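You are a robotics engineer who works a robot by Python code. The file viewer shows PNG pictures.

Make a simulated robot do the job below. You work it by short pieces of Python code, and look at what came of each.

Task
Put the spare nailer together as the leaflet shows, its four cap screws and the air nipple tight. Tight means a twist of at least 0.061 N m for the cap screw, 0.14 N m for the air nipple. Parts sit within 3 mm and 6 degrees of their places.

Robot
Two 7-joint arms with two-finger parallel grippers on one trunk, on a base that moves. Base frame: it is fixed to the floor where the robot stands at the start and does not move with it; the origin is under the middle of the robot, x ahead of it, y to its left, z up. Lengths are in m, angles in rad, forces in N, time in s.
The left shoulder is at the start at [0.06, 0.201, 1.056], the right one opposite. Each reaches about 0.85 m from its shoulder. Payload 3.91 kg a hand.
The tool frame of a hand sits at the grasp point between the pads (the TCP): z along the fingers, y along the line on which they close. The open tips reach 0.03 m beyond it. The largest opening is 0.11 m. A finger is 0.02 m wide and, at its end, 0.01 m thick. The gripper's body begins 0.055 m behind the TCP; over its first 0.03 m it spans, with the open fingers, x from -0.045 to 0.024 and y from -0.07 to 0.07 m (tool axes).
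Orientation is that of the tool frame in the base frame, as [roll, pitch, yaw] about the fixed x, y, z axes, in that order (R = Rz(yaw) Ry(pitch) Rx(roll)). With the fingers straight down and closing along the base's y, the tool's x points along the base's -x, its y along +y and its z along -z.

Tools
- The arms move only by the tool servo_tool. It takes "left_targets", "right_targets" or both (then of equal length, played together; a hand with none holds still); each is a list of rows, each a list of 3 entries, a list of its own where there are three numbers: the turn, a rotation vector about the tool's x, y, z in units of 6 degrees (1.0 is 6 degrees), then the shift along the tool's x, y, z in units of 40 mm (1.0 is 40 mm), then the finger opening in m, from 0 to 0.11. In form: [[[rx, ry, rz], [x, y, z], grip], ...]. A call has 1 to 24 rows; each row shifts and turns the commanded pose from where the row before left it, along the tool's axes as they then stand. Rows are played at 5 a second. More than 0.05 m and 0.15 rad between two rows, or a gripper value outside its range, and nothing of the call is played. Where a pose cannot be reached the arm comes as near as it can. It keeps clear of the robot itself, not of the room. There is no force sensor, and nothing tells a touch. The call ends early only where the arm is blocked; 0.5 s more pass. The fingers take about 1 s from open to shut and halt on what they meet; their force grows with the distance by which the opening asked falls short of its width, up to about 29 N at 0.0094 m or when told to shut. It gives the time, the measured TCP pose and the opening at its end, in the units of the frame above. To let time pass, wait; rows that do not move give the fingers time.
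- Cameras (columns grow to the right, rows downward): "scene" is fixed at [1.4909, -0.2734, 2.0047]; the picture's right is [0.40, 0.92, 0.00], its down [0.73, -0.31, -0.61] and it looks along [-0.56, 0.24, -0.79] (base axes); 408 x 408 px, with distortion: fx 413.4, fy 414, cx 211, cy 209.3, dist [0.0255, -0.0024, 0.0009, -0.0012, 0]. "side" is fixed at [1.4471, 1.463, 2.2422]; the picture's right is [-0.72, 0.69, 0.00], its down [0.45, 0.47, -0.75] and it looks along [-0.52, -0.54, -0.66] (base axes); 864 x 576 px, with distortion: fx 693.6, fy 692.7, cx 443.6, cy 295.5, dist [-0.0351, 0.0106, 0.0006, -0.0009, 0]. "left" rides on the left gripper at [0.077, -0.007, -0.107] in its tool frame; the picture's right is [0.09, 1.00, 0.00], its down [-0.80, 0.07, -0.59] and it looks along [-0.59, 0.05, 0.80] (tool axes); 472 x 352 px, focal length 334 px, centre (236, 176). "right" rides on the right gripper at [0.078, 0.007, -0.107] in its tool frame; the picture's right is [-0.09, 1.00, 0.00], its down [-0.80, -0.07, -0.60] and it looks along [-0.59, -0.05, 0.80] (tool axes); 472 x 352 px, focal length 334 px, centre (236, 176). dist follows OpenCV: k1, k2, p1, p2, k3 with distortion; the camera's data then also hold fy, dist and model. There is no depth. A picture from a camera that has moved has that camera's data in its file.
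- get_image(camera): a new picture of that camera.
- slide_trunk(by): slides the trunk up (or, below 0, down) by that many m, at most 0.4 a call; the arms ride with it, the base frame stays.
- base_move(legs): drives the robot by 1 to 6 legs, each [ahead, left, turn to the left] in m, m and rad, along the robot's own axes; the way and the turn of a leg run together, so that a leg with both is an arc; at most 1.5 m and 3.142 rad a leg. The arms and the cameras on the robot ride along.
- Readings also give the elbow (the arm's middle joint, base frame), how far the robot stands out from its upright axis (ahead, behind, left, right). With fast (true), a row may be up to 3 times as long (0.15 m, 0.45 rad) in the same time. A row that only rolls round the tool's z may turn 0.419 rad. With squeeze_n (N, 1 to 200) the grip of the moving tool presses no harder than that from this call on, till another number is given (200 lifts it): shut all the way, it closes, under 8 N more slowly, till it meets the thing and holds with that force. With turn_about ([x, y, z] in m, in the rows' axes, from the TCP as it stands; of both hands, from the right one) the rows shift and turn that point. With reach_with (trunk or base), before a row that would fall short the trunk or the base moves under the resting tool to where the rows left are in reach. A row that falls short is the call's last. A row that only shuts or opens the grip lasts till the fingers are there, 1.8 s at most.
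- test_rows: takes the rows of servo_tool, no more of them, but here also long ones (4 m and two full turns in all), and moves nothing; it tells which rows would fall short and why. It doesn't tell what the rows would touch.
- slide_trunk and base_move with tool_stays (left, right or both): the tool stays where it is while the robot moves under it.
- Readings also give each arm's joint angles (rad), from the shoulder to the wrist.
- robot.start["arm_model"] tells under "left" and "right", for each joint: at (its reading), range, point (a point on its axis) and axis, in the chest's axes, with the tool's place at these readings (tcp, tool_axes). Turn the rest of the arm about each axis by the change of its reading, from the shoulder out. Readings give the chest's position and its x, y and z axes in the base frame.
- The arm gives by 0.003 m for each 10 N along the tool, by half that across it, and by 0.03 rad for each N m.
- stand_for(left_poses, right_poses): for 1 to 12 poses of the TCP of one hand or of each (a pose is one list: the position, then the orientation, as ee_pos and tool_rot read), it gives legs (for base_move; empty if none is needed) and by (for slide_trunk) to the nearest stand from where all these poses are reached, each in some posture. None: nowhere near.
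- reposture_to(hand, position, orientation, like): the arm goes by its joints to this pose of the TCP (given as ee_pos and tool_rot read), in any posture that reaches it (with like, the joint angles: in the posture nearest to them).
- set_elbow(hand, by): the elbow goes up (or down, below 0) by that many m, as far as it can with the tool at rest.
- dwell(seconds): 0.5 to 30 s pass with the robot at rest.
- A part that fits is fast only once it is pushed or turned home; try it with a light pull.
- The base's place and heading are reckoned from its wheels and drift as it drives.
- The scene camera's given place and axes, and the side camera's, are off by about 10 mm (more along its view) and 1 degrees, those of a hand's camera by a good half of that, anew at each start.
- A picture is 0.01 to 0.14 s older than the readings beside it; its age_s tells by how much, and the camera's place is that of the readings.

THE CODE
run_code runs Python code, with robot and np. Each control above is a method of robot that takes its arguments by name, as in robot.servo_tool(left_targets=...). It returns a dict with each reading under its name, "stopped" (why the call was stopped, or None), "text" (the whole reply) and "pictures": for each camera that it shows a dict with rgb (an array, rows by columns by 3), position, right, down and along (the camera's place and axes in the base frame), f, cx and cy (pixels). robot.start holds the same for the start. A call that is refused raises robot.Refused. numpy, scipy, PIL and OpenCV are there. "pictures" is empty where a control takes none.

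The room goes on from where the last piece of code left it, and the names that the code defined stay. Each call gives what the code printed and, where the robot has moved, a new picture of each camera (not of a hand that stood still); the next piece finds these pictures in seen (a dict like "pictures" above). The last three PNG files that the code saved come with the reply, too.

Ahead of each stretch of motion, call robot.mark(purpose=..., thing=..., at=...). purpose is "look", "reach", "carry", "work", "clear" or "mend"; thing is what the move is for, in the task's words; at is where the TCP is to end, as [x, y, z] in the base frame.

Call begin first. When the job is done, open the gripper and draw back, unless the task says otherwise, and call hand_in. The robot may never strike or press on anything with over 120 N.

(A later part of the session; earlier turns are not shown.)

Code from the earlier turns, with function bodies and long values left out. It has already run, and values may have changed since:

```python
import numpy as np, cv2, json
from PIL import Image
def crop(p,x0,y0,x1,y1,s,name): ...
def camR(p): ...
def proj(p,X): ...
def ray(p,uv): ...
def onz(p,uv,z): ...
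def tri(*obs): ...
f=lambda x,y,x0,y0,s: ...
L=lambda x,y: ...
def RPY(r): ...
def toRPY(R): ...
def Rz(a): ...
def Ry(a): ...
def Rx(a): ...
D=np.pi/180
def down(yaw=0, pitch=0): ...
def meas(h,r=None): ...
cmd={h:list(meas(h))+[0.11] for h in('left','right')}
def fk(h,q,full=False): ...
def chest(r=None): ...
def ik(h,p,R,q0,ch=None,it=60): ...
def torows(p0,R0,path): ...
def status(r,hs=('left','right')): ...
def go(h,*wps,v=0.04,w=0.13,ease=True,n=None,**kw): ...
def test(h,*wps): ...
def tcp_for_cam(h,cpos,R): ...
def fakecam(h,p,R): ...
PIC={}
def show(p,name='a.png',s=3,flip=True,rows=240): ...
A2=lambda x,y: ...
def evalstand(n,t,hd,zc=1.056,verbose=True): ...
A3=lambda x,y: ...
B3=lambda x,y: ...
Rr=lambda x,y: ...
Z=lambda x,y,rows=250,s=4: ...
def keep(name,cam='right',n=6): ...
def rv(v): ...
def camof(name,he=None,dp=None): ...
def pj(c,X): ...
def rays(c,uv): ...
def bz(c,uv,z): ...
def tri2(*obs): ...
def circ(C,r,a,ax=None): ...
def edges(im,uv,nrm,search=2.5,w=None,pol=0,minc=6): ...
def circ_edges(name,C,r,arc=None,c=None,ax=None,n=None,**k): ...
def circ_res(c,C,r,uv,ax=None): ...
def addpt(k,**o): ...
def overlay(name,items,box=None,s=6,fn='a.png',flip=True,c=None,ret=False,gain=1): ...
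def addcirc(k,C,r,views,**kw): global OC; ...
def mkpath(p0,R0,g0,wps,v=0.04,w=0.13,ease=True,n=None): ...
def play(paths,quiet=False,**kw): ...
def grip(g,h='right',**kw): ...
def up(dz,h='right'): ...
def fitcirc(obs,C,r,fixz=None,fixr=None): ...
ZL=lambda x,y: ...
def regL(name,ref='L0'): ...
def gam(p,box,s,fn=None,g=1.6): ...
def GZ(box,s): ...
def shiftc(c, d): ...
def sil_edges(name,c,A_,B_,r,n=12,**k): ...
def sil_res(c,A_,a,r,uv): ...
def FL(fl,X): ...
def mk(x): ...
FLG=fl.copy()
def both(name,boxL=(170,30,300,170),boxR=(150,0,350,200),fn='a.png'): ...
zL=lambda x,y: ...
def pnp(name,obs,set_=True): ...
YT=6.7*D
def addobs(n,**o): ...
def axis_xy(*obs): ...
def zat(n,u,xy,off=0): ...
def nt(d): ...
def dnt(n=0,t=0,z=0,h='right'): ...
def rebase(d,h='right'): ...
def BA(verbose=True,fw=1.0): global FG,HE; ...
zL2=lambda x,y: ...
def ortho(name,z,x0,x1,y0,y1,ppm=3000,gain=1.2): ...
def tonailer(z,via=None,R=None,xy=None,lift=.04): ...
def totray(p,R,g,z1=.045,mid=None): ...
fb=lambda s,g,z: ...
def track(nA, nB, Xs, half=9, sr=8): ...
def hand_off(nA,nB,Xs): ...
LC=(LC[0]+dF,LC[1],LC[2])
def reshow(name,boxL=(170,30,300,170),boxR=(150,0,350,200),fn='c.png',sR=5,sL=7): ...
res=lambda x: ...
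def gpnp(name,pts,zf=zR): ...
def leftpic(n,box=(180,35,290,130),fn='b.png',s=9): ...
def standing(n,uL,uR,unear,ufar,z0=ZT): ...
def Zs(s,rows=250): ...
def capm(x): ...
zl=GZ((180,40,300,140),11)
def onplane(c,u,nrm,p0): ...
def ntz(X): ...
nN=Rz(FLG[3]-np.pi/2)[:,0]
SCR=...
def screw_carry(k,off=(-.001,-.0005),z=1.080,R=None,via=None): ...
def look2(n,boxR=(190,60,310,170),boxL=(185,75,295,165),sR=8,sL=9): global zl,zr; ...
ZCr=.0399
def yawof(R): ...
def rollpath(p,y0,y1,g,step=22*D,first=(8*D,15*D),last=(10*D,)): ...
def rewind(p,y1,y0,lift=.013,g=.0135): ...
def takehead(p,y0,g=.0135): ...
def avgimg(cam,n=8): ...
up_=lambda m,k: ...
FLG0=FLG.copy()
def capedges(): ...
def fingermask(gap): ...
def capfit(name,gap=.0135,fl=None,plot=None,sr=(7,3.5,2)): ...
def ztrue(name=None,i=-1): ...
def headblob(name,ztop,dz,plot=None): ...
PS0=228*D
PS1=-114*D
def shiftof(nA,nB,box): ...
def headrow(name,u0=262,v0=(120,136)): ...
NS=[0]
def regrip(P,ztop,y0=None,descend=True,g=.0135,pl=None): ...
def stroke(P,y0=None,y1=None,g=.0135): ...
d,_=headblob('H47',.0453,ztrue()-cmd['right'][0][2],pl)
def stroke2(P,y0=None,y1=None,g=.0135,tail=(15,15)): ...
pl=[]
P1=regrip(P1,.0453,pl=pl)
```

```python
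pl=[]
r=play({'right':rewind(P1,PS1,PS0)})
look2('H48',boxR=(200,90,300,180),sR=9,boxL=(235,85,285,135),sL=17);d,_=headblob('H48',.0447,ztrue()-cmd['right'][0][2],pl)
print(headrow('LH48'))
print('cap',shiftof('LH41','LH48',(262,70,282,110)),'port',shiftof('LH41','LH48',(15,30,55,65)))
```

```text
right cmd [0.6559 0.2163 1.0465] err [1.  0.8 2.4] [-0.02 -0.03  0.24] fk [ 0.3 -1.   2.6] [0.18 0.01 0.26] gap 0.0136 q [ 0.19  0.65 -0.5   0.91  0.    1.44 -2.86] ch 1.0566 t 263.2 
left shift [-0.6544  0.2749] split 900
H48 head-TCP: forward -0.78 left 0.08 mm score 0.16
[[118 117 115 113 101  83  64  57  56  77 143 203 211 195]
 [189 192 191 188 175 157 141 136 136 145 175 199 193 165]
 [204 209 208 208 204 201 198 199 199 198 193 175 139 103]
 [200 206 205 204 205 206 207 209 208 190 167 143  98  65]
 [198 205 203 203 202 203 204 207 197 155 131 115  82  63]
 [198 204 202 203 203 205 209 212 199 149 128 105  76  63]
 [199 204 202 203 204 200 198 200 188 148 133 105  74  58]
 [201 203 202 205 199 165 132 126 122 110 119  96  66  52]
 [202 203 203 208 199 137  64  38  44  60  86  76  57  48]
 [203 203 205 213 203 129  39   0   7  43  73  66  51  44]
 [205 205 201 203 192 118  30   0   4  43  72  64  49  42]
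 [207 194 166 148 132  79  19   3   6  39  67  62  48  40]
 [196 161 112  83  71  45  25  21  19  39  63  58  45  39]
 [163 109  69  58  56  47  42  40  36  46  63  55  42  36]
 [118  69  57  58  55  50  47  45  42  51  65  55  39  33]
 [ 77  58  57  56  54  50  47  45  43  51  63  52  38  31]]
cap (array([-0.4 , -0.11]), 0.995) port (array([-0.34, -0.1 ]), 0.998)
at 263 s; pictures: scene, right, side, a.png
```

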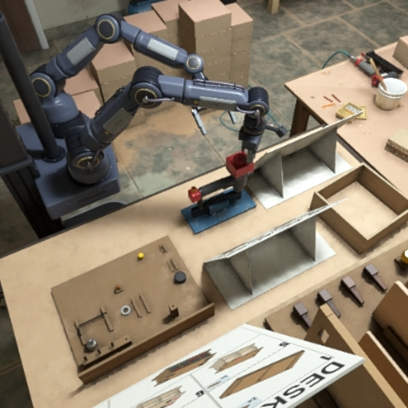

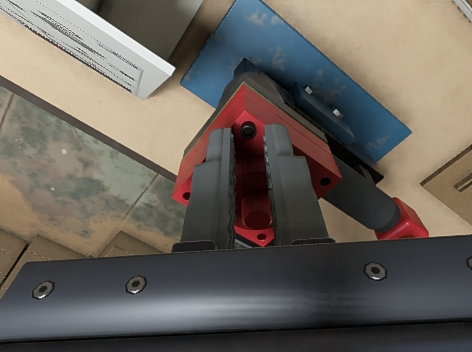

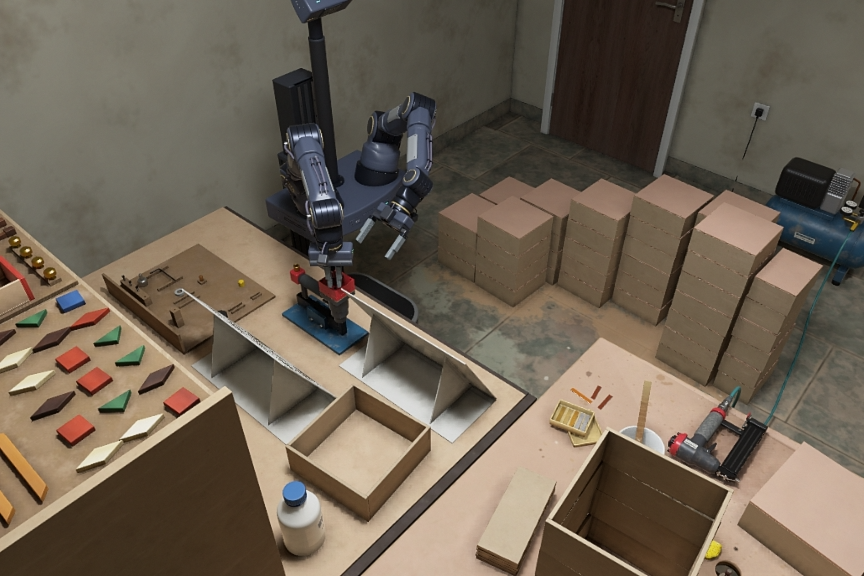

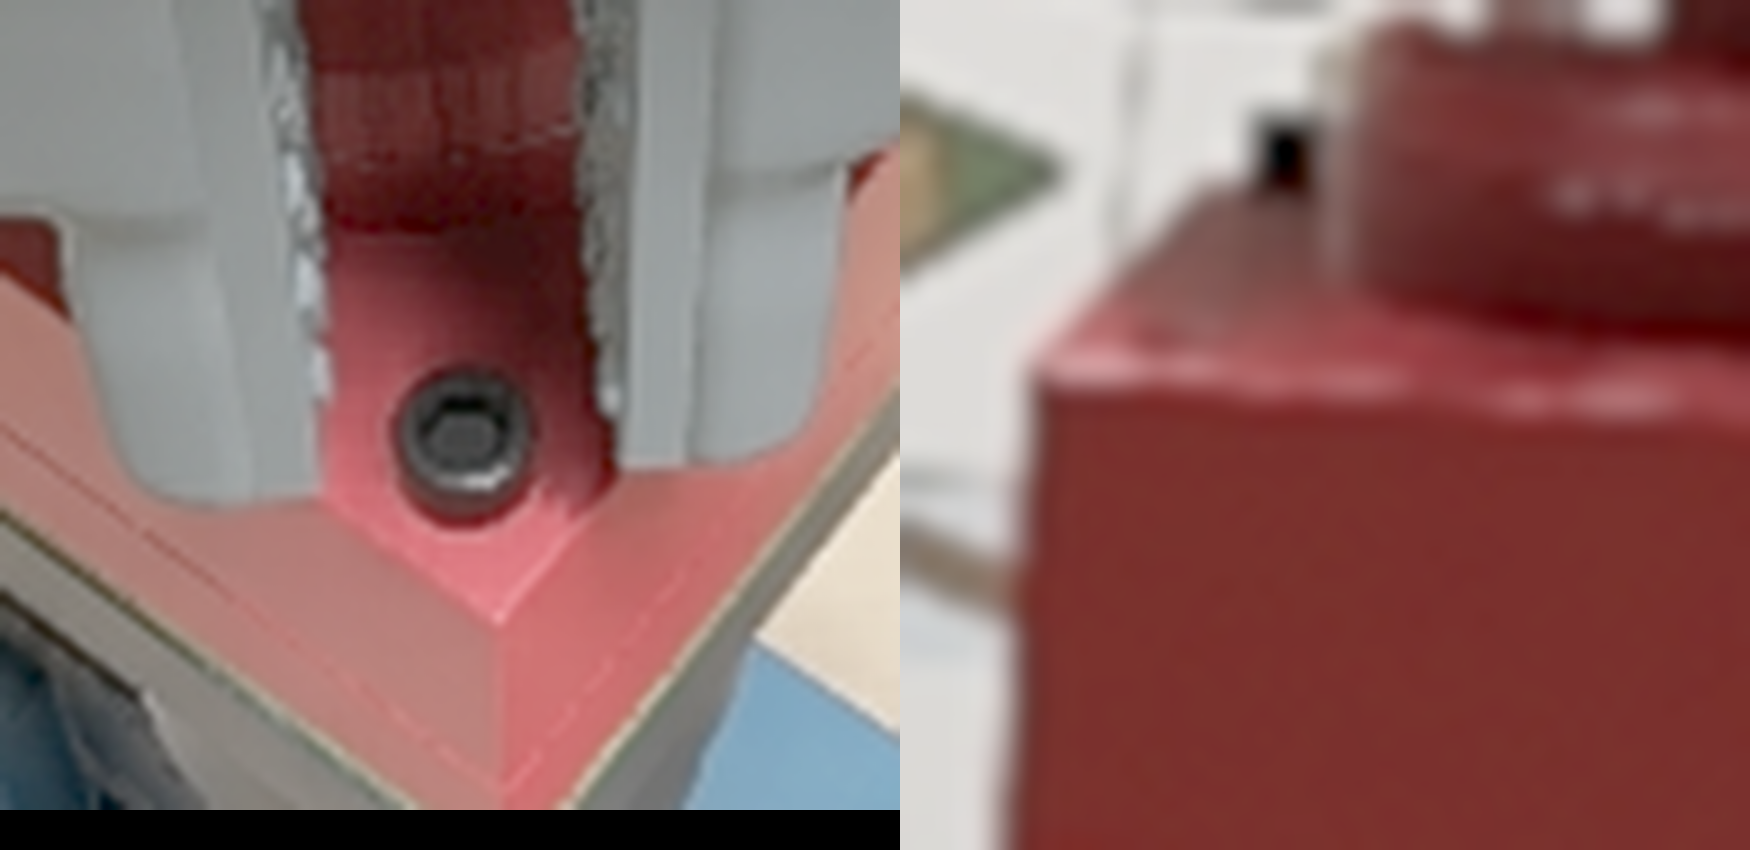

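```python
P1=P1+.7*d;P1[2]=1.0325;pl=[]
P1=regrip(P1,.0444,pl=pl);r=stroke2(P1)
look2('H49',boxR=(200,90,300,180),sR=9,boxL=(235,85,285,135),sL=17)
print('cap',shiftof('LH41','LH49',(262,70,282,110)),'port',shiftof('LH41','LH49',(15,30,55,65)))
```

```text
R3 head-TCP: forward 0.24 left -0.10 mm score 0.14
  tips over cap 2.0
right cmd [0.6563 0.2167 1.0325] err [1.3 1.1 1.7] [-0.08 -0.19  0.06] fk [ 0.9 -1.2  3.6] [ 0.24 -0.06  0.07] gap 0.0075 q [-0.08  1.   -1.53  0.94  0.86  1.58  2.72] ch 1.0565 t 269.4 
left shift [-0.4334  0.4533] split 900
cap (array([-0.05,  0.09]), 0.999) port (array([-0.38,  0.04]), 0.978)
at 269 s; pictures: scene, right, side, c.png, a.png
```

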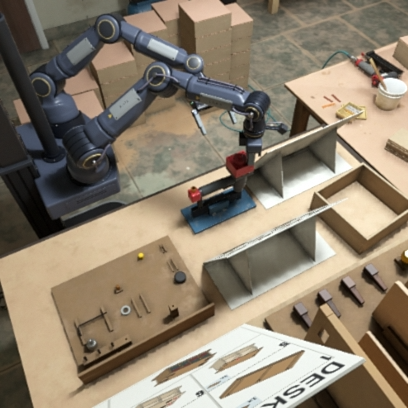

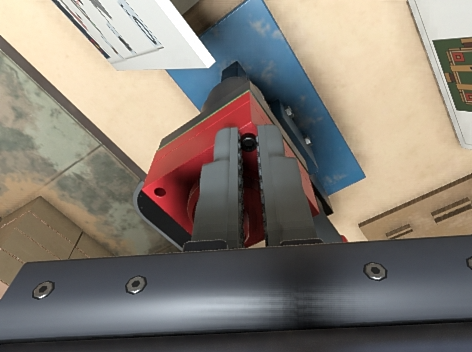

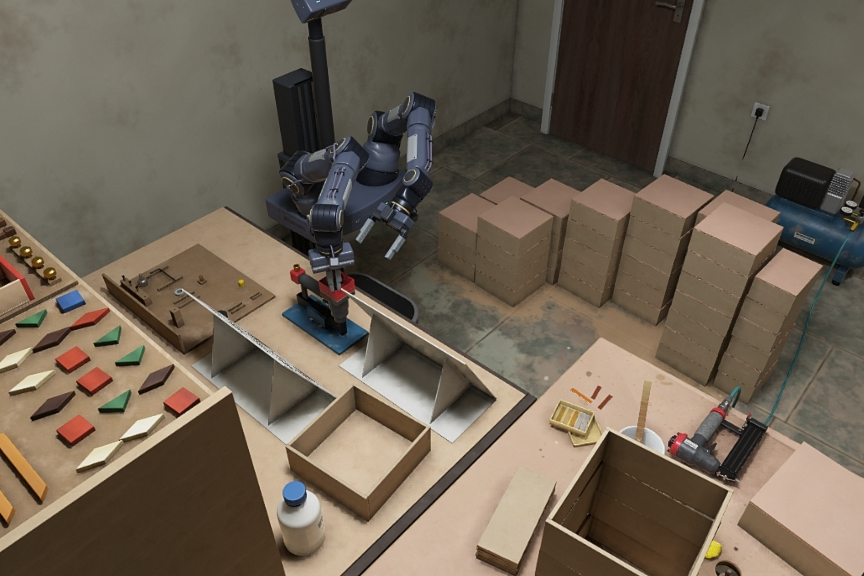

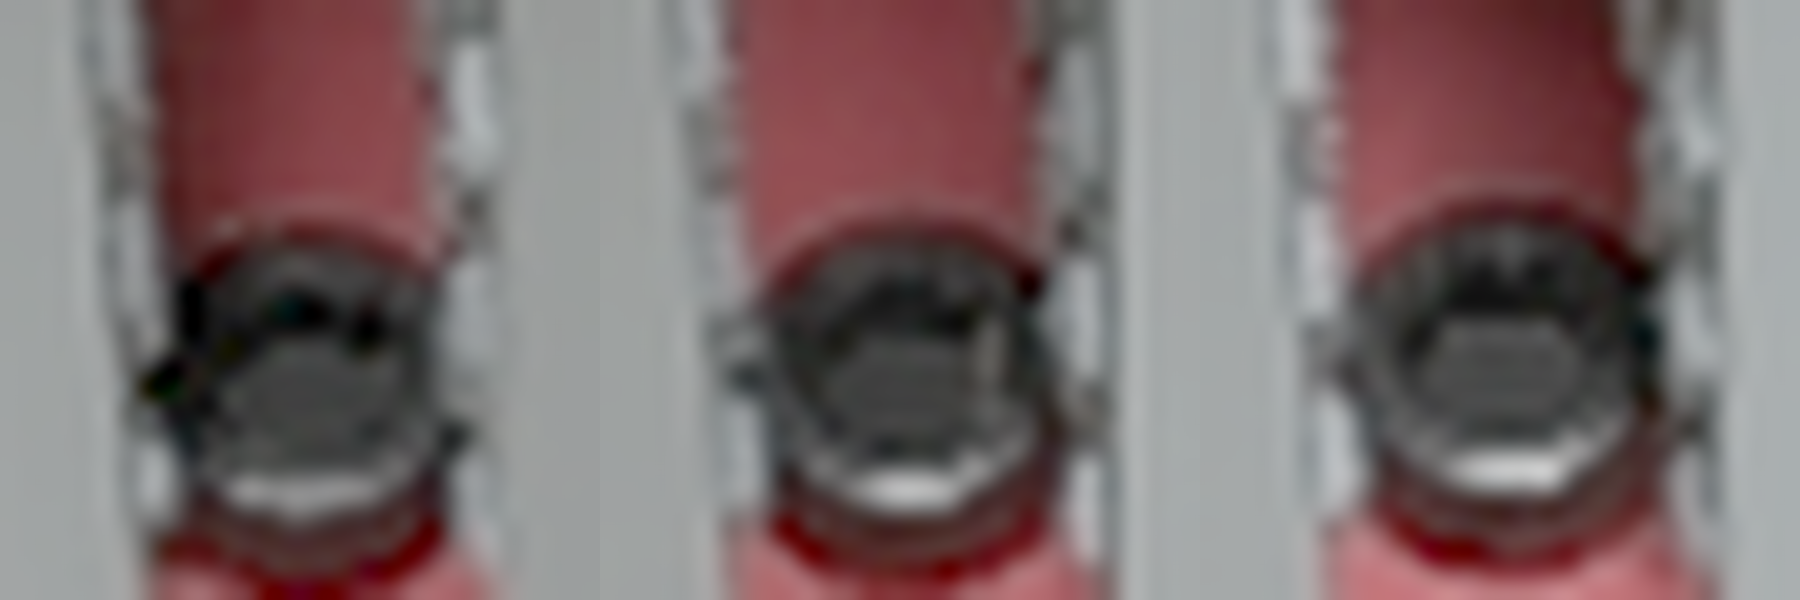

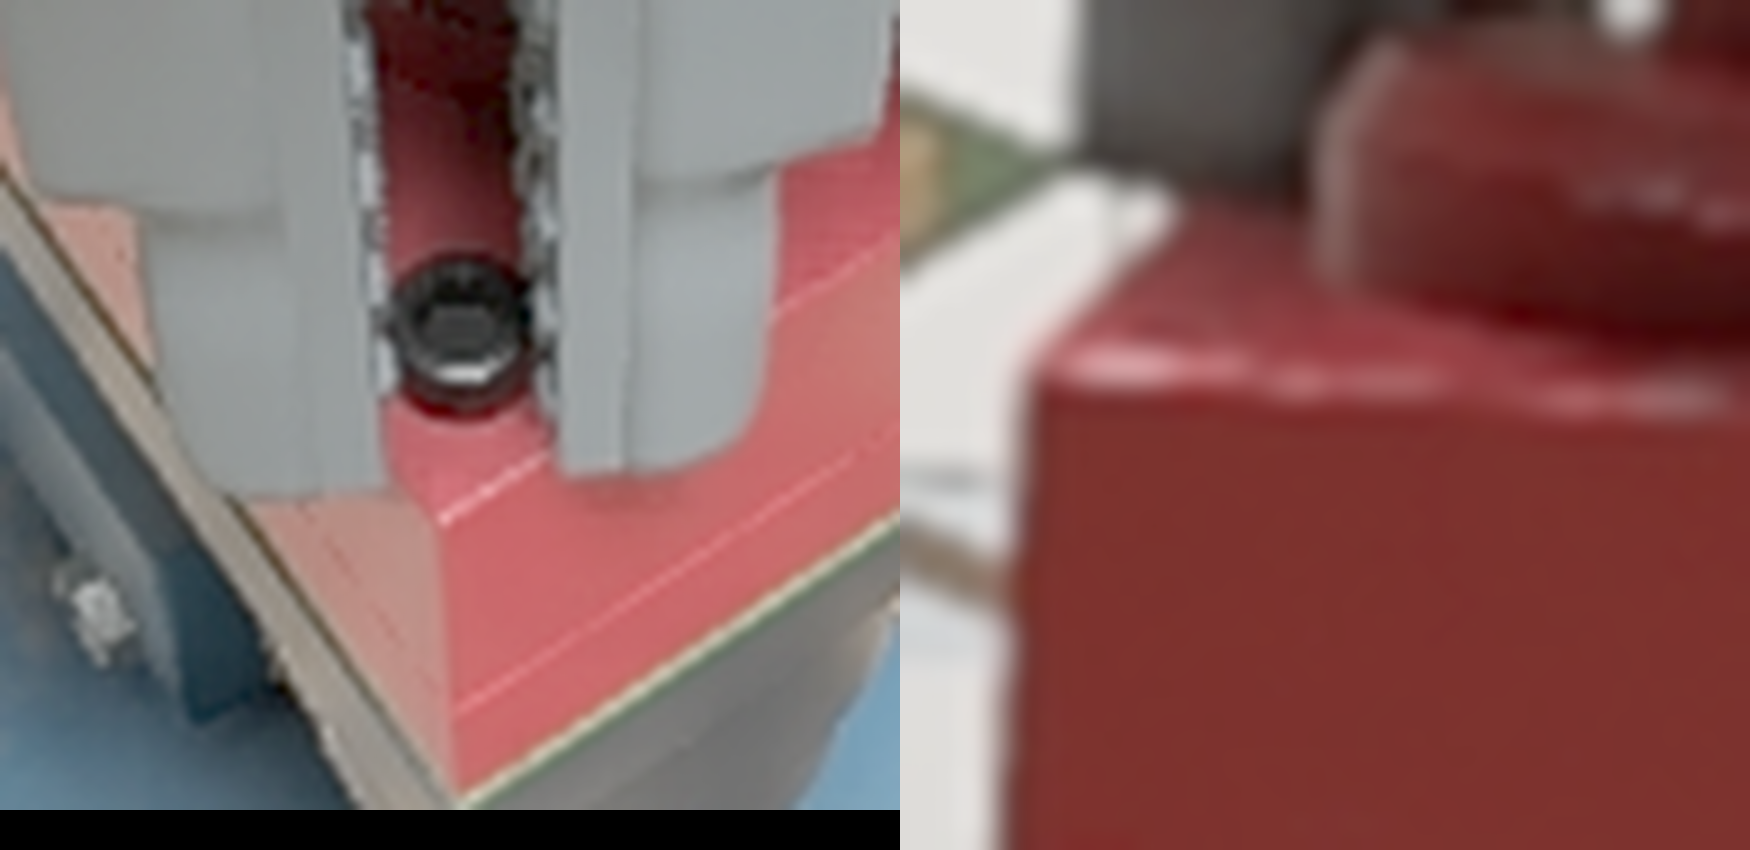

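```python
def toscrew(k,y_from,lift=.028):
    p0=cmd['right'][0].copy();tg=np.r_[SCR[k]+[.0005,.0003],0.8612]
    robot.mark(purpose='clear',thing='cap screw',at=list(p0+[0,0,lift]))
    play({'right':[(p0,down(y_from),.011)]},quiet=True)
    robot.mark(purpose='reach',thing='cap screw',at=list(tg))
    yy=lambda f:down(y_from+(YT-y_from)*f)
    W=[(p0+[0,0,lift],None,.011),([p0[0]+.03,p0[1]-.10,1.085],yy(.2),.018),([0.76,-0.10,1.055],yy(.55)),([0.92,-0.30,0.975],yy(.9)),([*tg[:2],0.90],down(YT)),(tg,down(YT))]
    return go('right',*W,v=[.016,.042,.047,.047,.04,.011])
r=toscrew('s3',PS1)
a=keep('W4',n=10);gam(a,(190,95,310,175),12,'a.png',g=2.2)
b=keep('LW4','left',10);print(regL('LW4')[0]);b['lc']=shiftc(LC,regL('LW4')[0]);print(headrow('LW4'))
gam(b,(0,20,300,150),6,'b.png')
```

```text
right cmd [ 0.9989 -0.3834  0.8612] err [-0.1  0.6 -0.4] [ 0.27 -0.08 -0.08] fk [-0.8 -1.4  0.1] [ 0.27 -0.13 -0.2 ] gap 0.0182 q [ 1.57  0.9  -0.82  0.88  0.82  1.26 -0.62] ch 1.0567 t 276.3 
[-0.3266  0.1985]
[[202 209 208 207 207 207 207 207 207 207 208 212 211 201]
 [203 209 208 207 207 207 207 207 208 209 210 205 192 152]
 [203 209 207 207 207 207 206 207 208 206 197 166 130  99]
 [202 209 207 207 207 206 207 208 204 183 164 128  92 100]
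 [202 208 206 206 206 207 207 210 198 156 130 107  98 119]
 [203 208 206 206 207 209 213 216 201 153 129 113 114 120]
 [205 207 207 208 208 205 203 203 188 152 142 128 120 115]
 [207 207 207 210 205 171 139 127 121 127 148 138 119 111]
 [208 206 207 213 204 136  64  42  50  88 125 124 111 109]
 [208 207 209 216 206 126  34   4  19  65 104 101  96 101]
 [209 208 205 209 195 118  31   5  12  62 100  93  87  90]
 [210 201 184 172 153  92  34  17  20  61  98  90  78  75]
 [202 175 148 136 124  94  76  71  70  81  97  87  74  68]
 [179 146 127 127 126 120 117 117 117 113 100  81  70  65]
 [150 130 127 128 127 124 123 124 122 117  97  78  68  62]
 [130 127 128 127 125 122 120 120 119 113  94  76  66  61]]
at 276 s; pictures: scene, right, side, a.png, b.png
```

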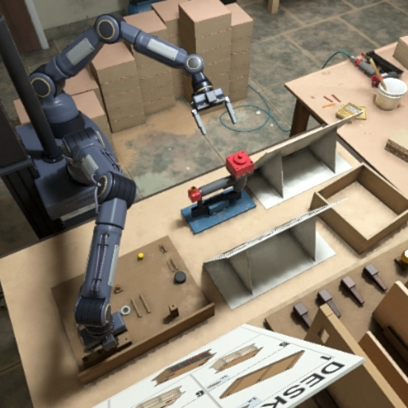

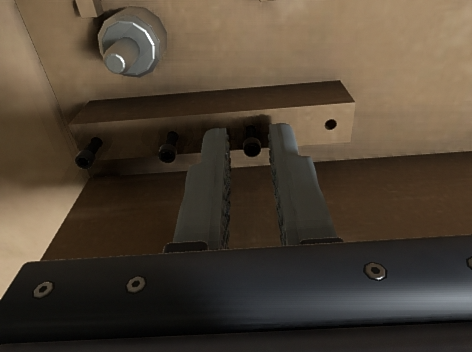

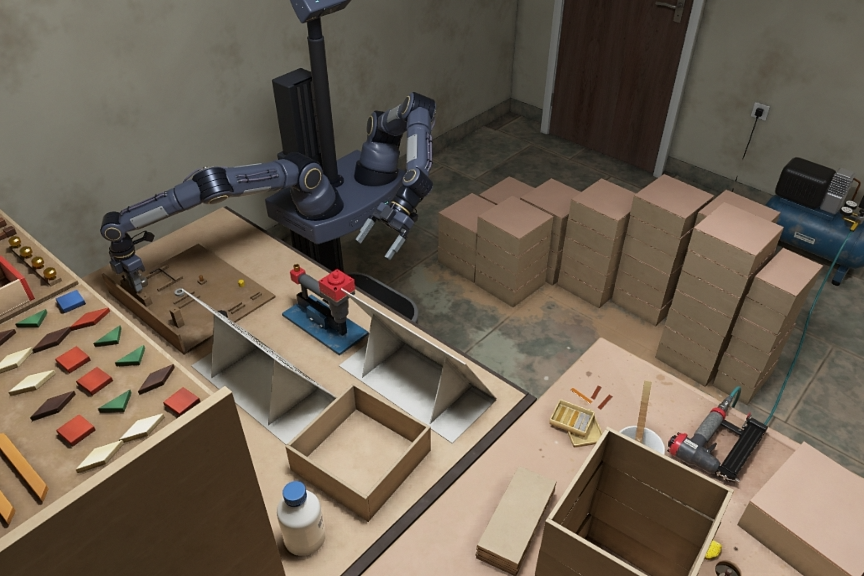

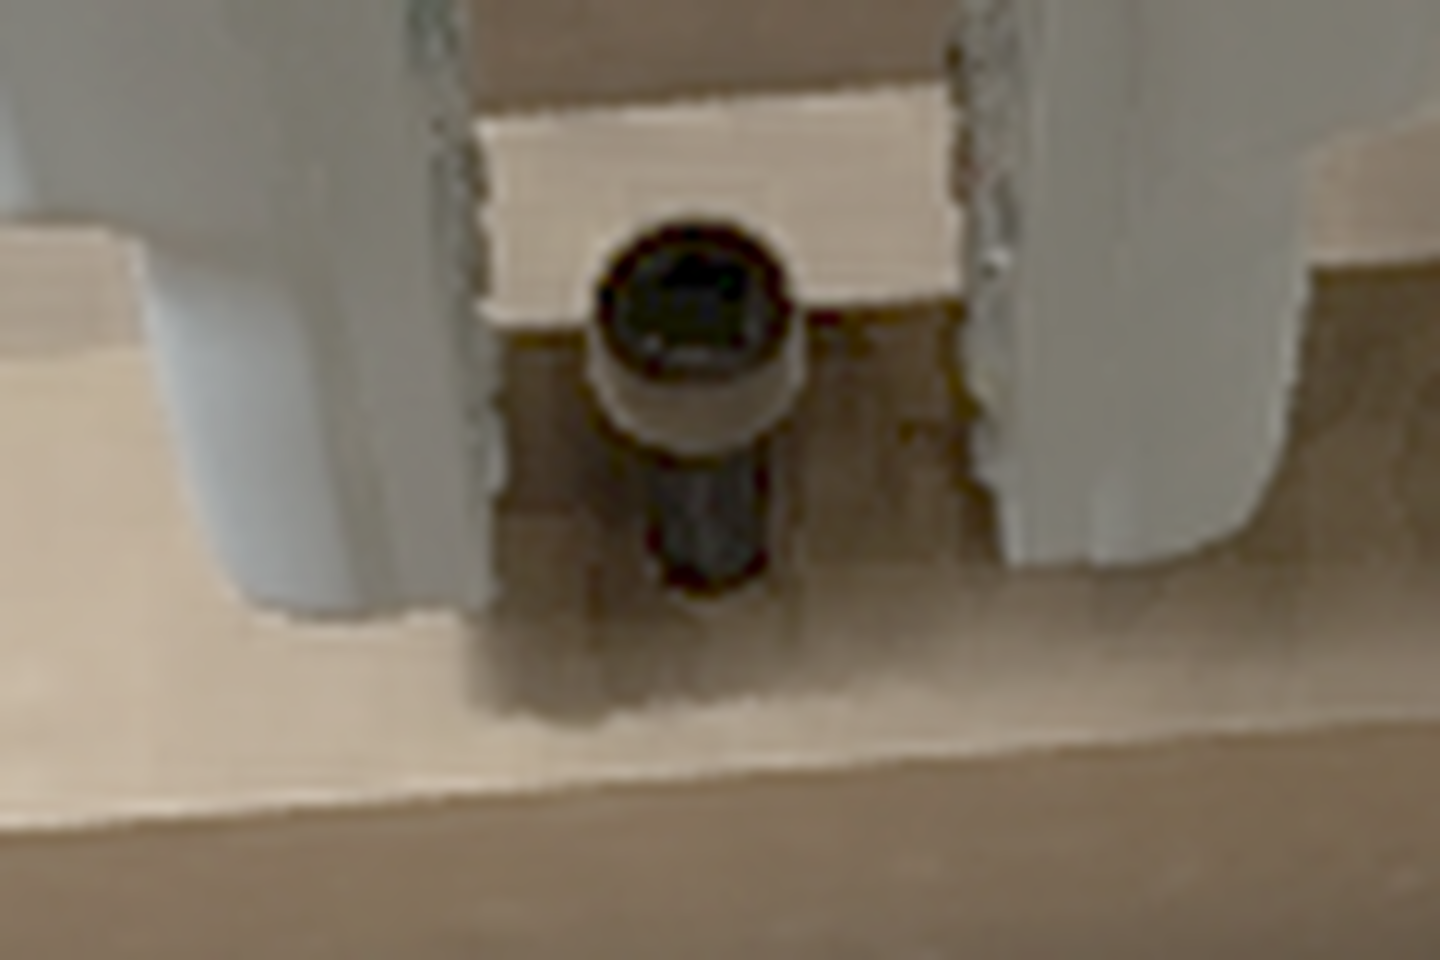

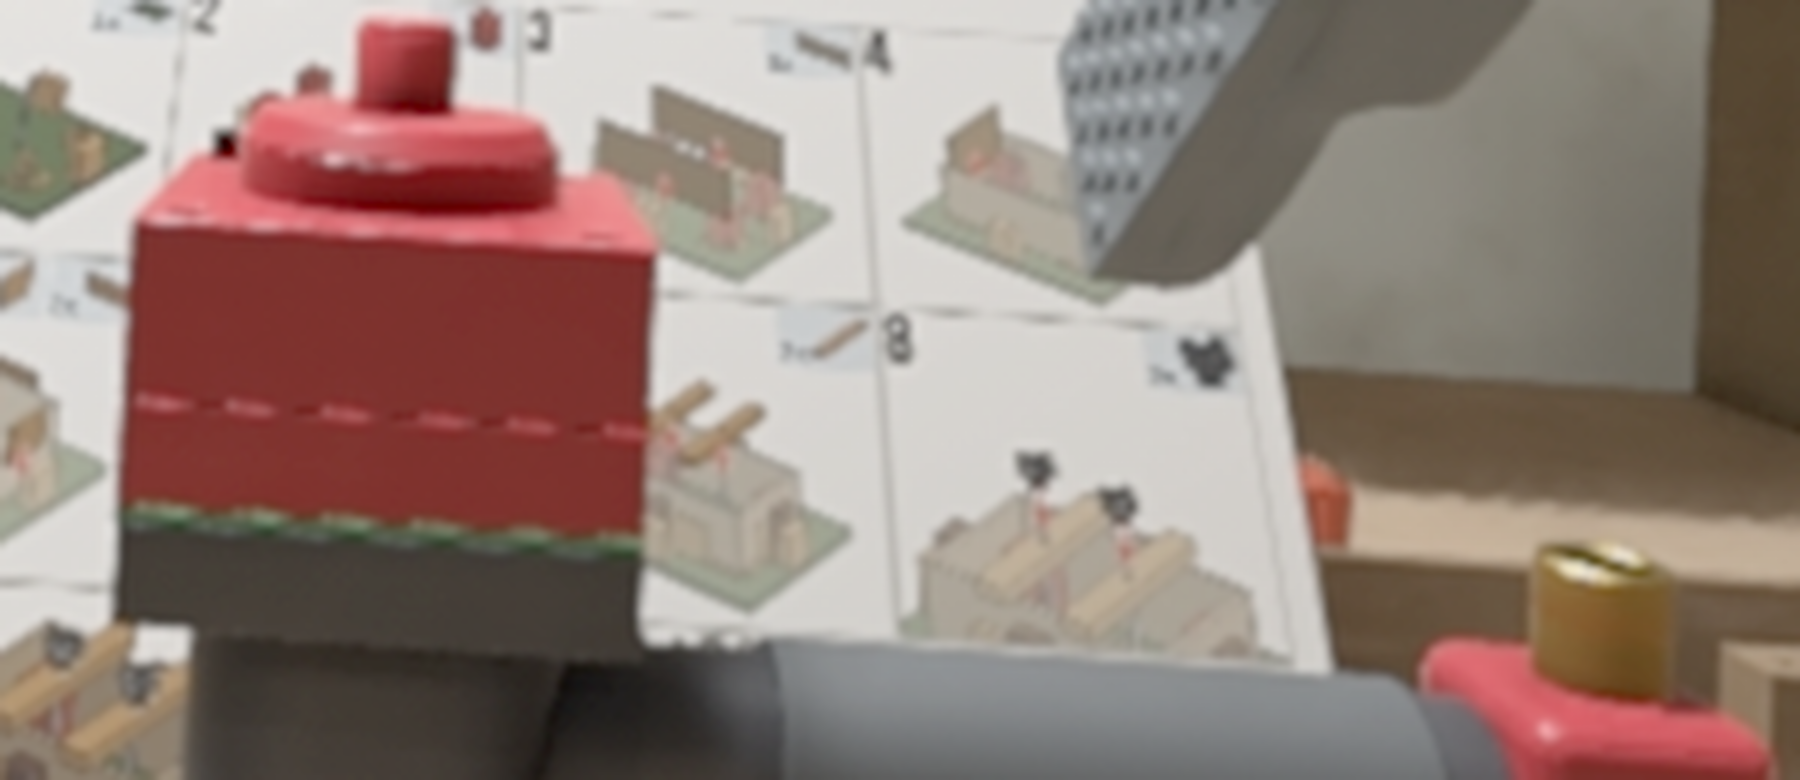

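```python
p=dnt(0.1,1.3,0)
r=play({'right':[(p,cmd['right'][1],.018),(p,cmd['right'][1],0.0)]})
a=keep('W5',n=10);gam(a,(190,95,310,175),12,'a.png',g=2.2)
# the nailer's new place, from the left camera
cl=camof('LW4');zq=GZ((0,20,300,150),6)
print('near corners',ntz(onplane(cl,zq(136,226),nN,FLG[:3]-.0345*nN)),ntz(onplane(cl,zq(657,257),nN,FLG[:3]-.0363*nN)))
print('stub',ntz(onplane(cl,zq(407,60),nN,FLG[:3])))
T,out,Wf=capfit('H48',.0136,fl=np.r_[FLG[:3],FLG[3]-1.5*D])
T,out,Wf=capfit('H46',.0136,fl=np.r_[FLG[:3],FLG[3]-1.5*D])
print([(a['range']) for a in robot.start['arm_model']['right']['joints']] if 'joints' in robot.start['arm_model']['right'] else robot.start['arm_model']['right'].keys())
```

```text
right cmd [ 0.9989 -0.3821  0.8612] err [ 1.4  0.3 -0.7] [ 0.16 -0.1  -0.08] fk [-0.1 -1.5  0.6] [ 0.08  0.05 -0.07] gap 0.0067 q [ 1.57  0.91 -0.82  0.87  0.82  1.27 -0.62] ch 1.0567 t 277.2 
near corners [-34.5   36.19  39.1 ] [-36.3  -32.85  39.74]
stub [ 0.    0.97 60.36]
H48 n 124 inl 110 TCP in nailer frame [27.25 26.13 83.02] yaw 95.46 tilt [-0.04 -0.66]
H46 n 126 inl 107 TCP in nailer frame [28.39 26.66 84.15] yaw 95.54 tilt [ 0.02 -0.98]
dict_keys(['at', 'range', 'point', 'axis', 'slides', 'tcp', 'tool_axes'])
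at 277 s; pictures: scene, right, side, a.png
```

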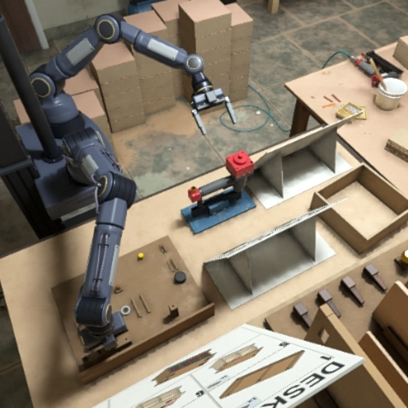

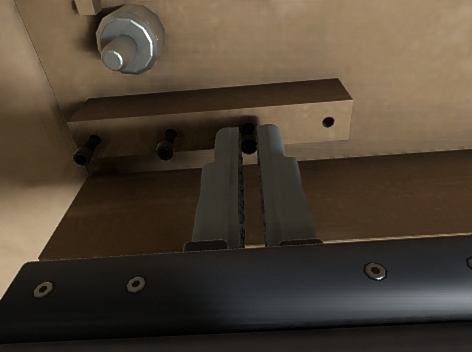

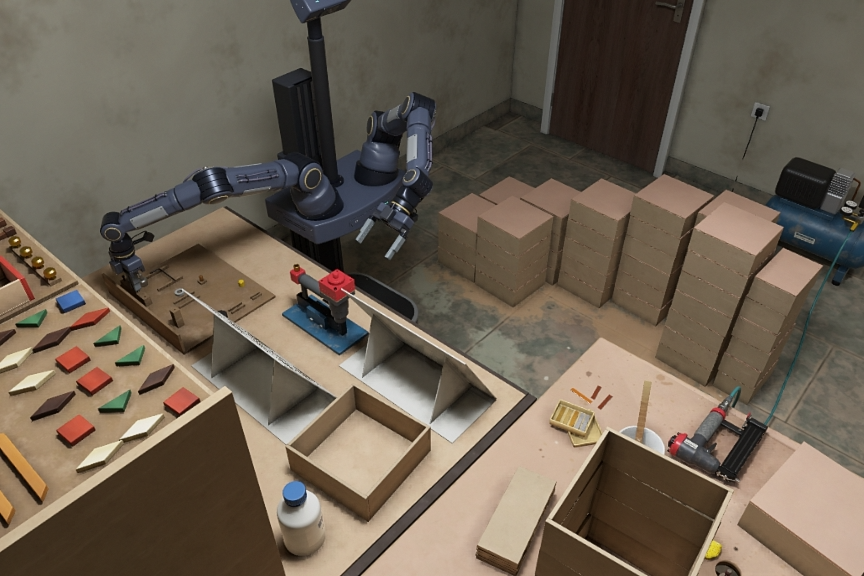

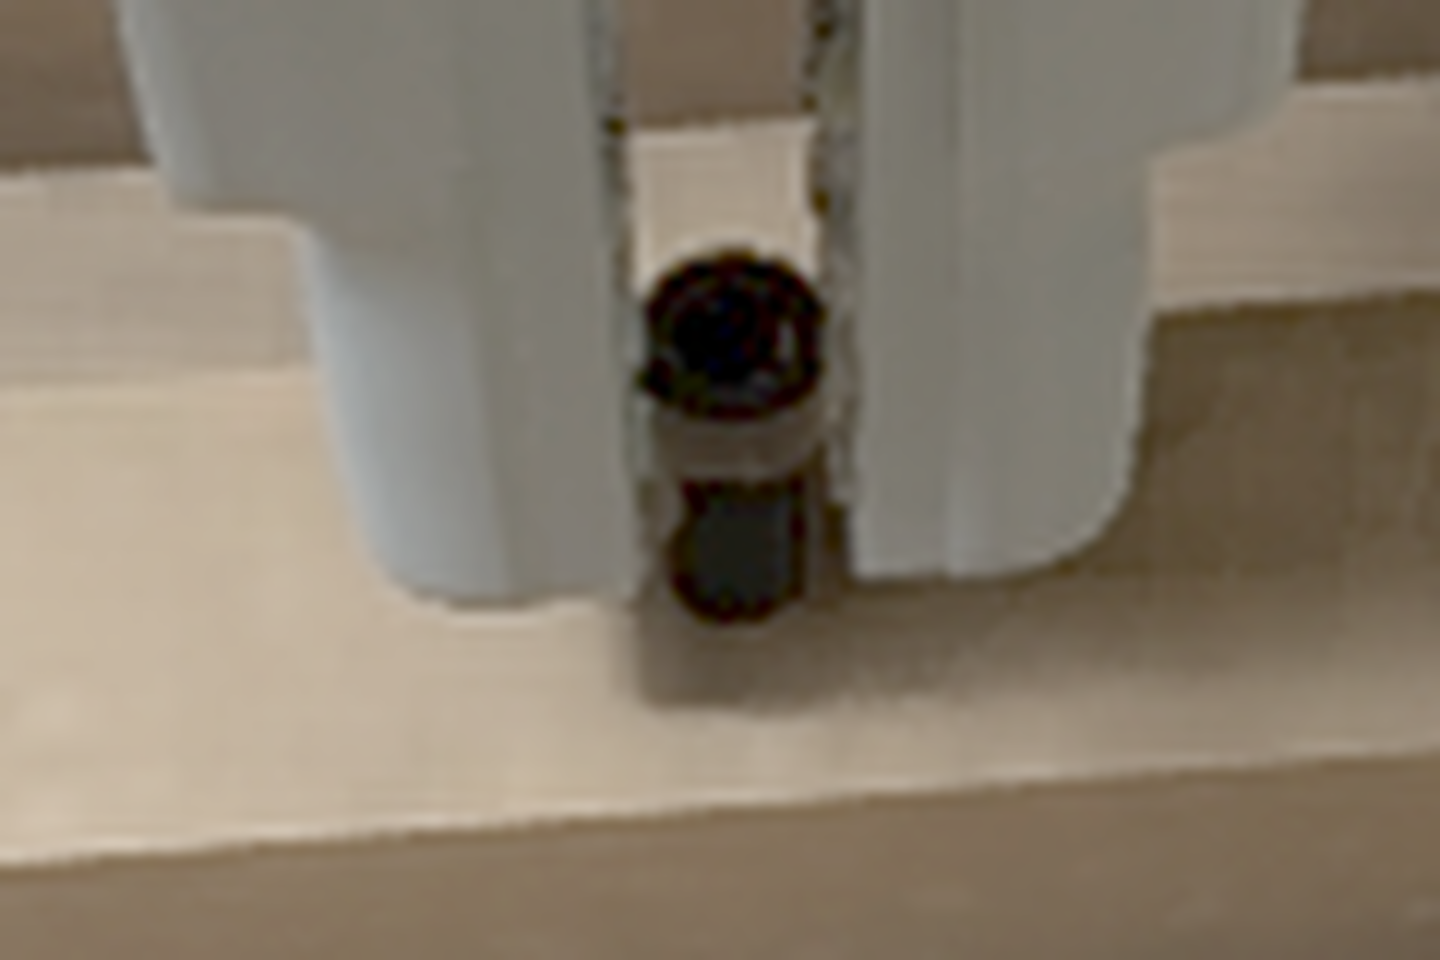

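```python
FLG=np.r_[FL(FLG0,(-.0013,.00095,0))[0],95.5*D];YN=FLG[3]
nN=Rz(FLG[3]-np.pi/2)[:,0];tN=Rz(FLG[3]-np.pi/2)[:,1]
HO={k:FL(FLG,(s[0]*.028,s[1]*.028,0))[0][:2] for k,s in {'pp':(1,1),'mm':(-1,-1),'pm':(1,-1),'mp':(-1,1)}.items()}
print(robot.start['arm_model']['right']['range'])
r=screw_carry('mm',off=(-.0003,0),z=1.0785,via=[0.66,0.045,1.115])
look2('H50',boxR=(215,75,285,165),sR=10,boxL=(180,85,260,185),sL=9)
```

```text
[[-2.25147, 2.25147], [-1.46608, 2.05949], [-2.56563, 2.56563], [0.03491, 2.6529], [-2.86234, 2.86234], [-2.00713, 2.00713], [-3.00197, 3.00197]]
right cmd [0.6066 0.1582 1.0785] err [1.8 0.7 0.3] [ 0.19 -0.19 -0.13] fk [ 1.1 -0.9  2.5] [ 0.29 -0.17 -0.08] gap 0.0067 q [ 0.13  0.39 -0.32  1.25 -0.2   1.38 -0.36] ch 1.0563 t 283.2 
left shift [-0.4031  0.3631] split 700
at 283 s; pictures: scene, right, side, a.png
```

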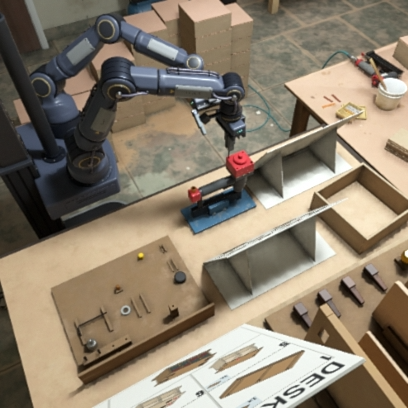

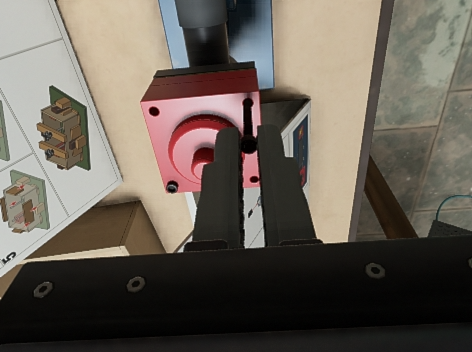

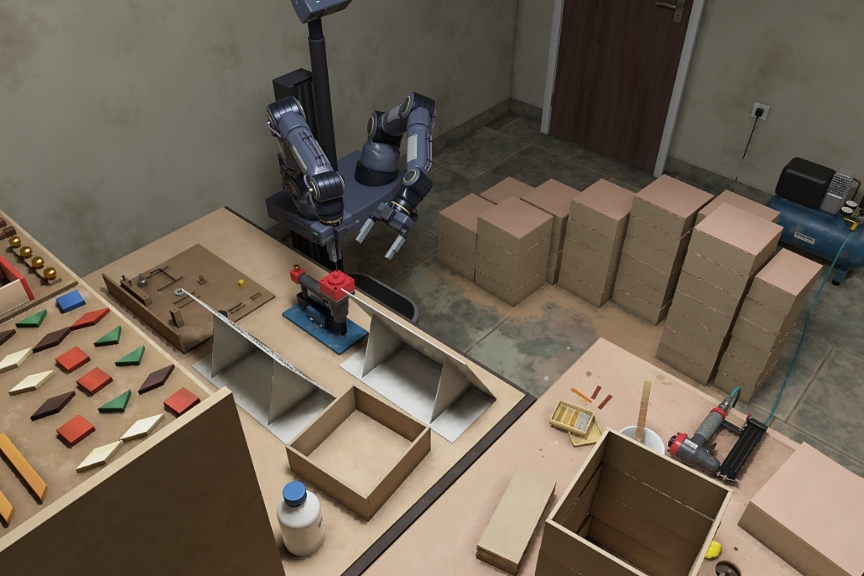

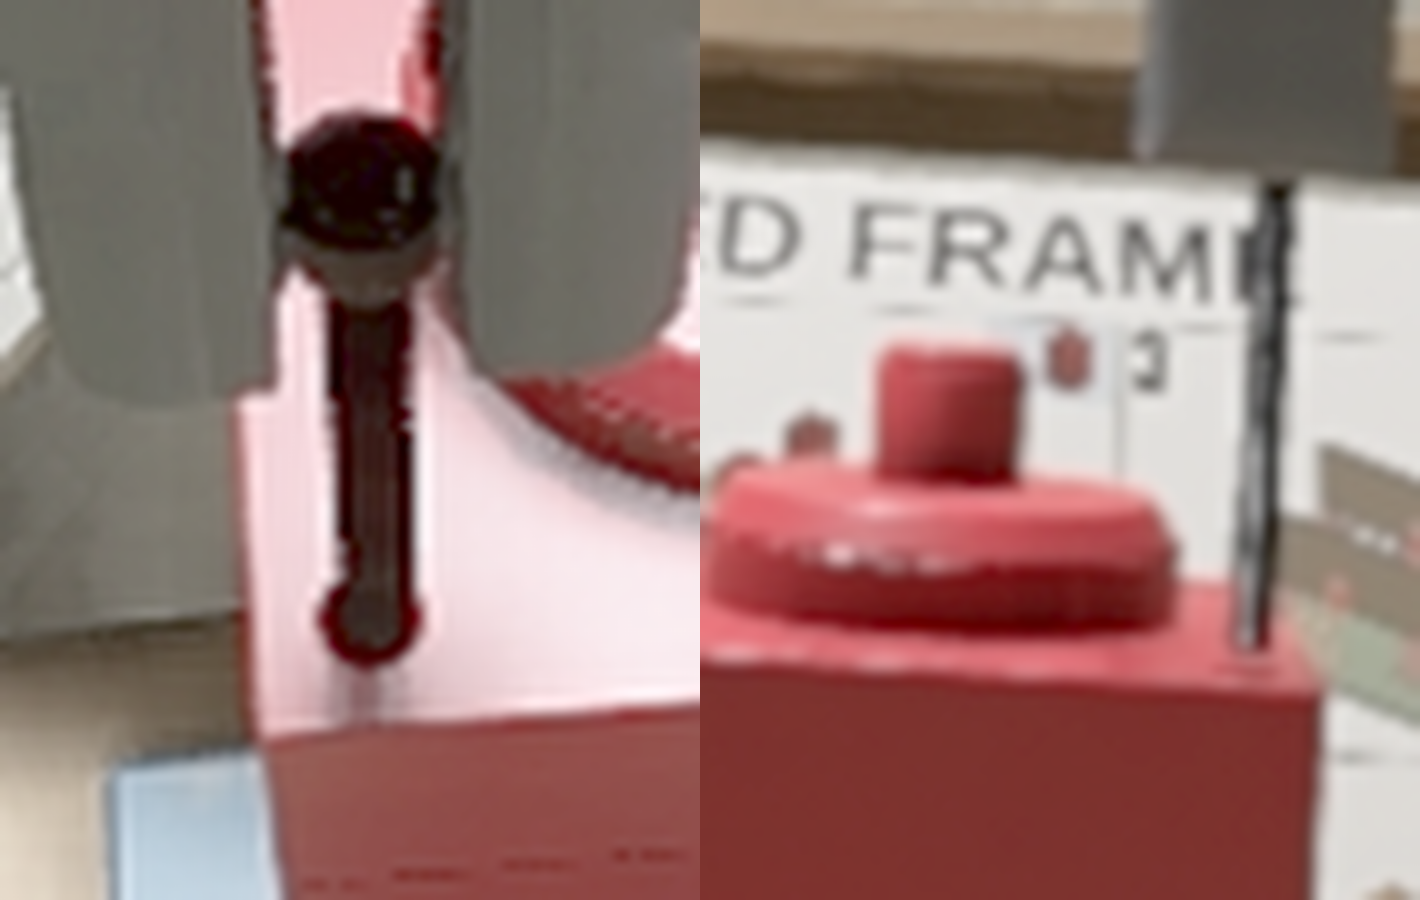

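```python
cl=camof('LH50')
print('tip',ntz(onplane(cl,zl(1251,651),nN,FLG[:3]-.028*nN)),'top',ntz(onplane(cl,zl(1278,190),nN,FLG[:3]-.028*nN)),'hole',ntz(onplane(cl,zl(1247,668),nN,FLG[:3]-.028*nN)))
print('finger',ntz(onplane(cl,zl(1264,168),nN,FLG[:3]-.036*nN)),'ztrue',ztrue()-FLG[2])
r=go('right',(dnt(-.45,.3,-.5),None),(dnt(-.45,.3,-8),None),v=[.001,.003])
look2('H51',boxR=(215,75,285,165),sR=10,boxL=(180,85,260,185),sL=9)
```

```text
tip [-28.   -28.54  42.55] top [-28.   -28.39  84.11] hole [-28.   -28.27  41.  ]
finger [-36.   -26.29  86.02] ztrue 0.11600087414575389
right cmd [0.6061 0.1585 1.0705] err [0.9 0.1 0.4] [ 0.19 -0.19 -0.13] fk [ 0.8 -1.   2.2] [ 0.29 -0.11 -0.12] gap 0.0067 q [ 0.13  0.39 -0.32  1.26 -0.2   1.35 -0.36] ch 1.0563 t 284.4 
left shift [-0.3914  0.3725] split 700
at 284 s; pictures: scene, right, side, a.png
```

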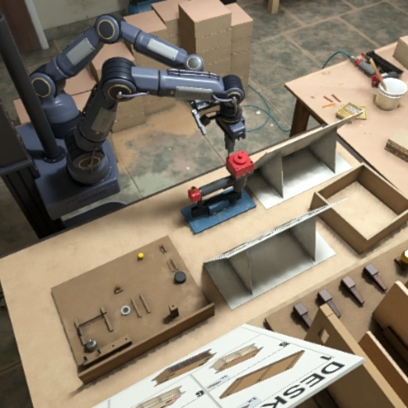

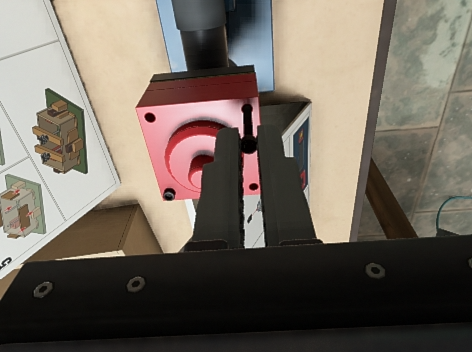

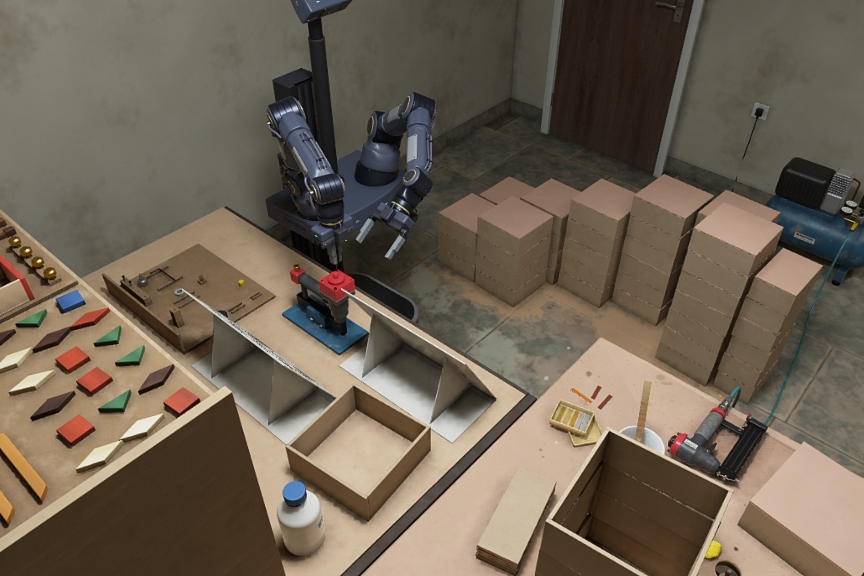

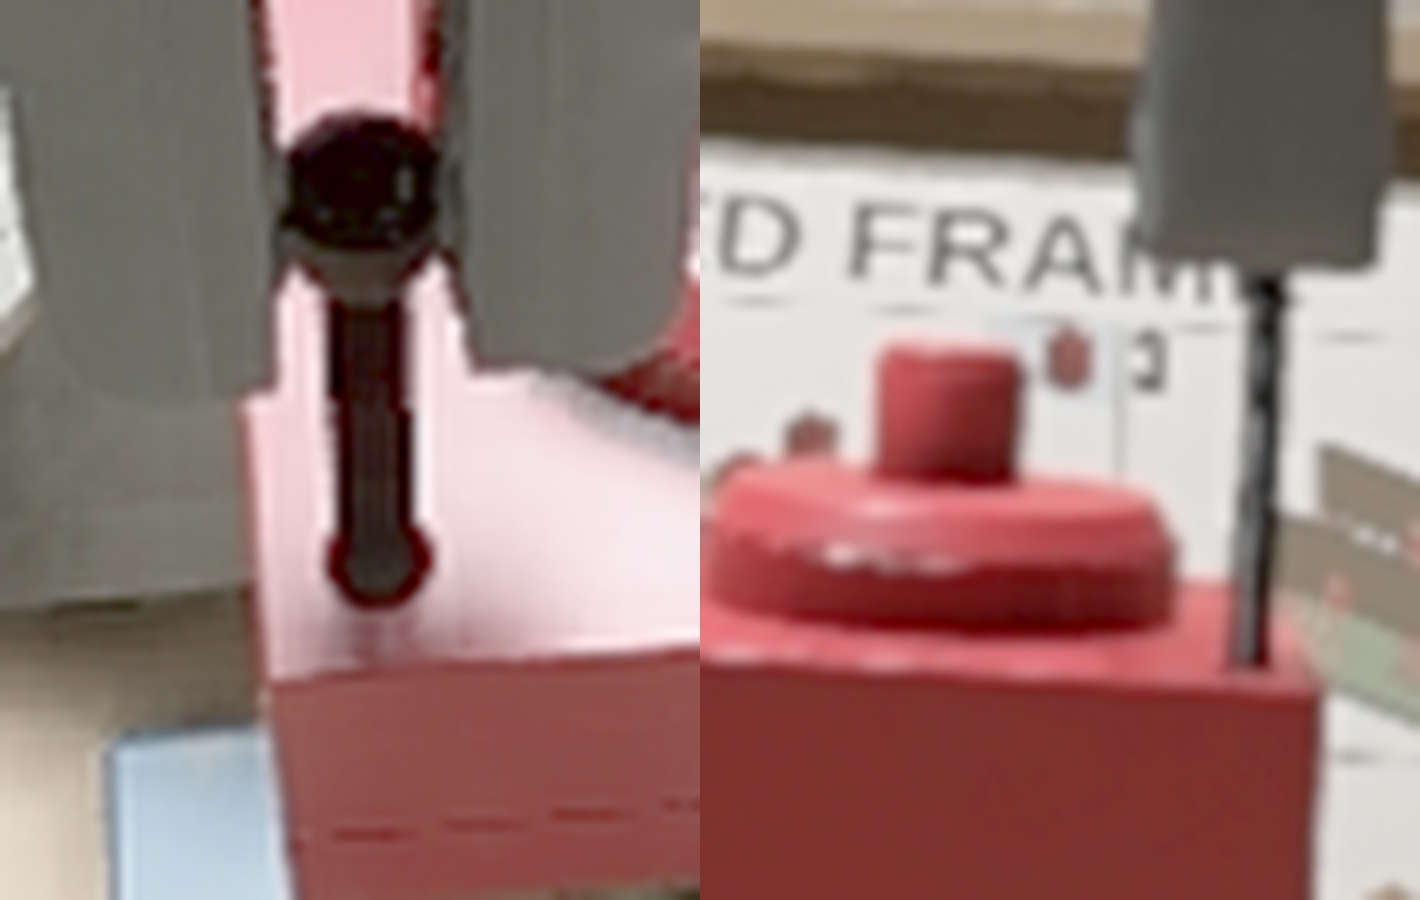

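```python
PS0=238*D;PS1=-102*D
P1=dnt(-.1,-.4,0);P1[2]=1.0352
W=[(P1+[0,0,.004],down(PS0-6*D)),(P1,down(PS0))]
test('right',*W)
r=go('right',*W,w=.14,v=[.004,.002])
look2('H52',boxR=(200,90,300,180),sR=9,boxL=(170,85,230,140),sL=15)
print(ztrue()-FLG[2]);T,out,Wf=capfit('H52',.007);pl=[];headblob('H52',.0478,ztrue()-P1[2],pl)
print(robot.test_rows(right_targets=torows(cmd['right'][0],cmd['right'][1],rollpath(P1,PS0,PS1,0.,step=22.5*D)))['text'])
```

```text
every row is in reach
right cmd [0.606  0.1581 1.0352] err [ 1.7 -1.1  2.2] [-0.12  0.03 -0.07] fk [ 1.9 -1.8  3.1] [-0.13  0.07 -0.19] gap 0.0067 q [ 0.44  0.41  0.09  1.33 -0.38  1.3  -2.73] ch 1.0557 t 288.9 
left shift [-0.249   0.1961] split 900
0.07366881564064687
H52 n 46 inl 46 TCP in nailer frame [-28.07 -28.72  72.58] yaw 95.68 tilt [ 0.   -0.02]
H52 head-TCP: forward 2.61 left 0.04 mm score 0.04
every row is in reach
at 289 s; pictures: scene, right, side, a.png
```

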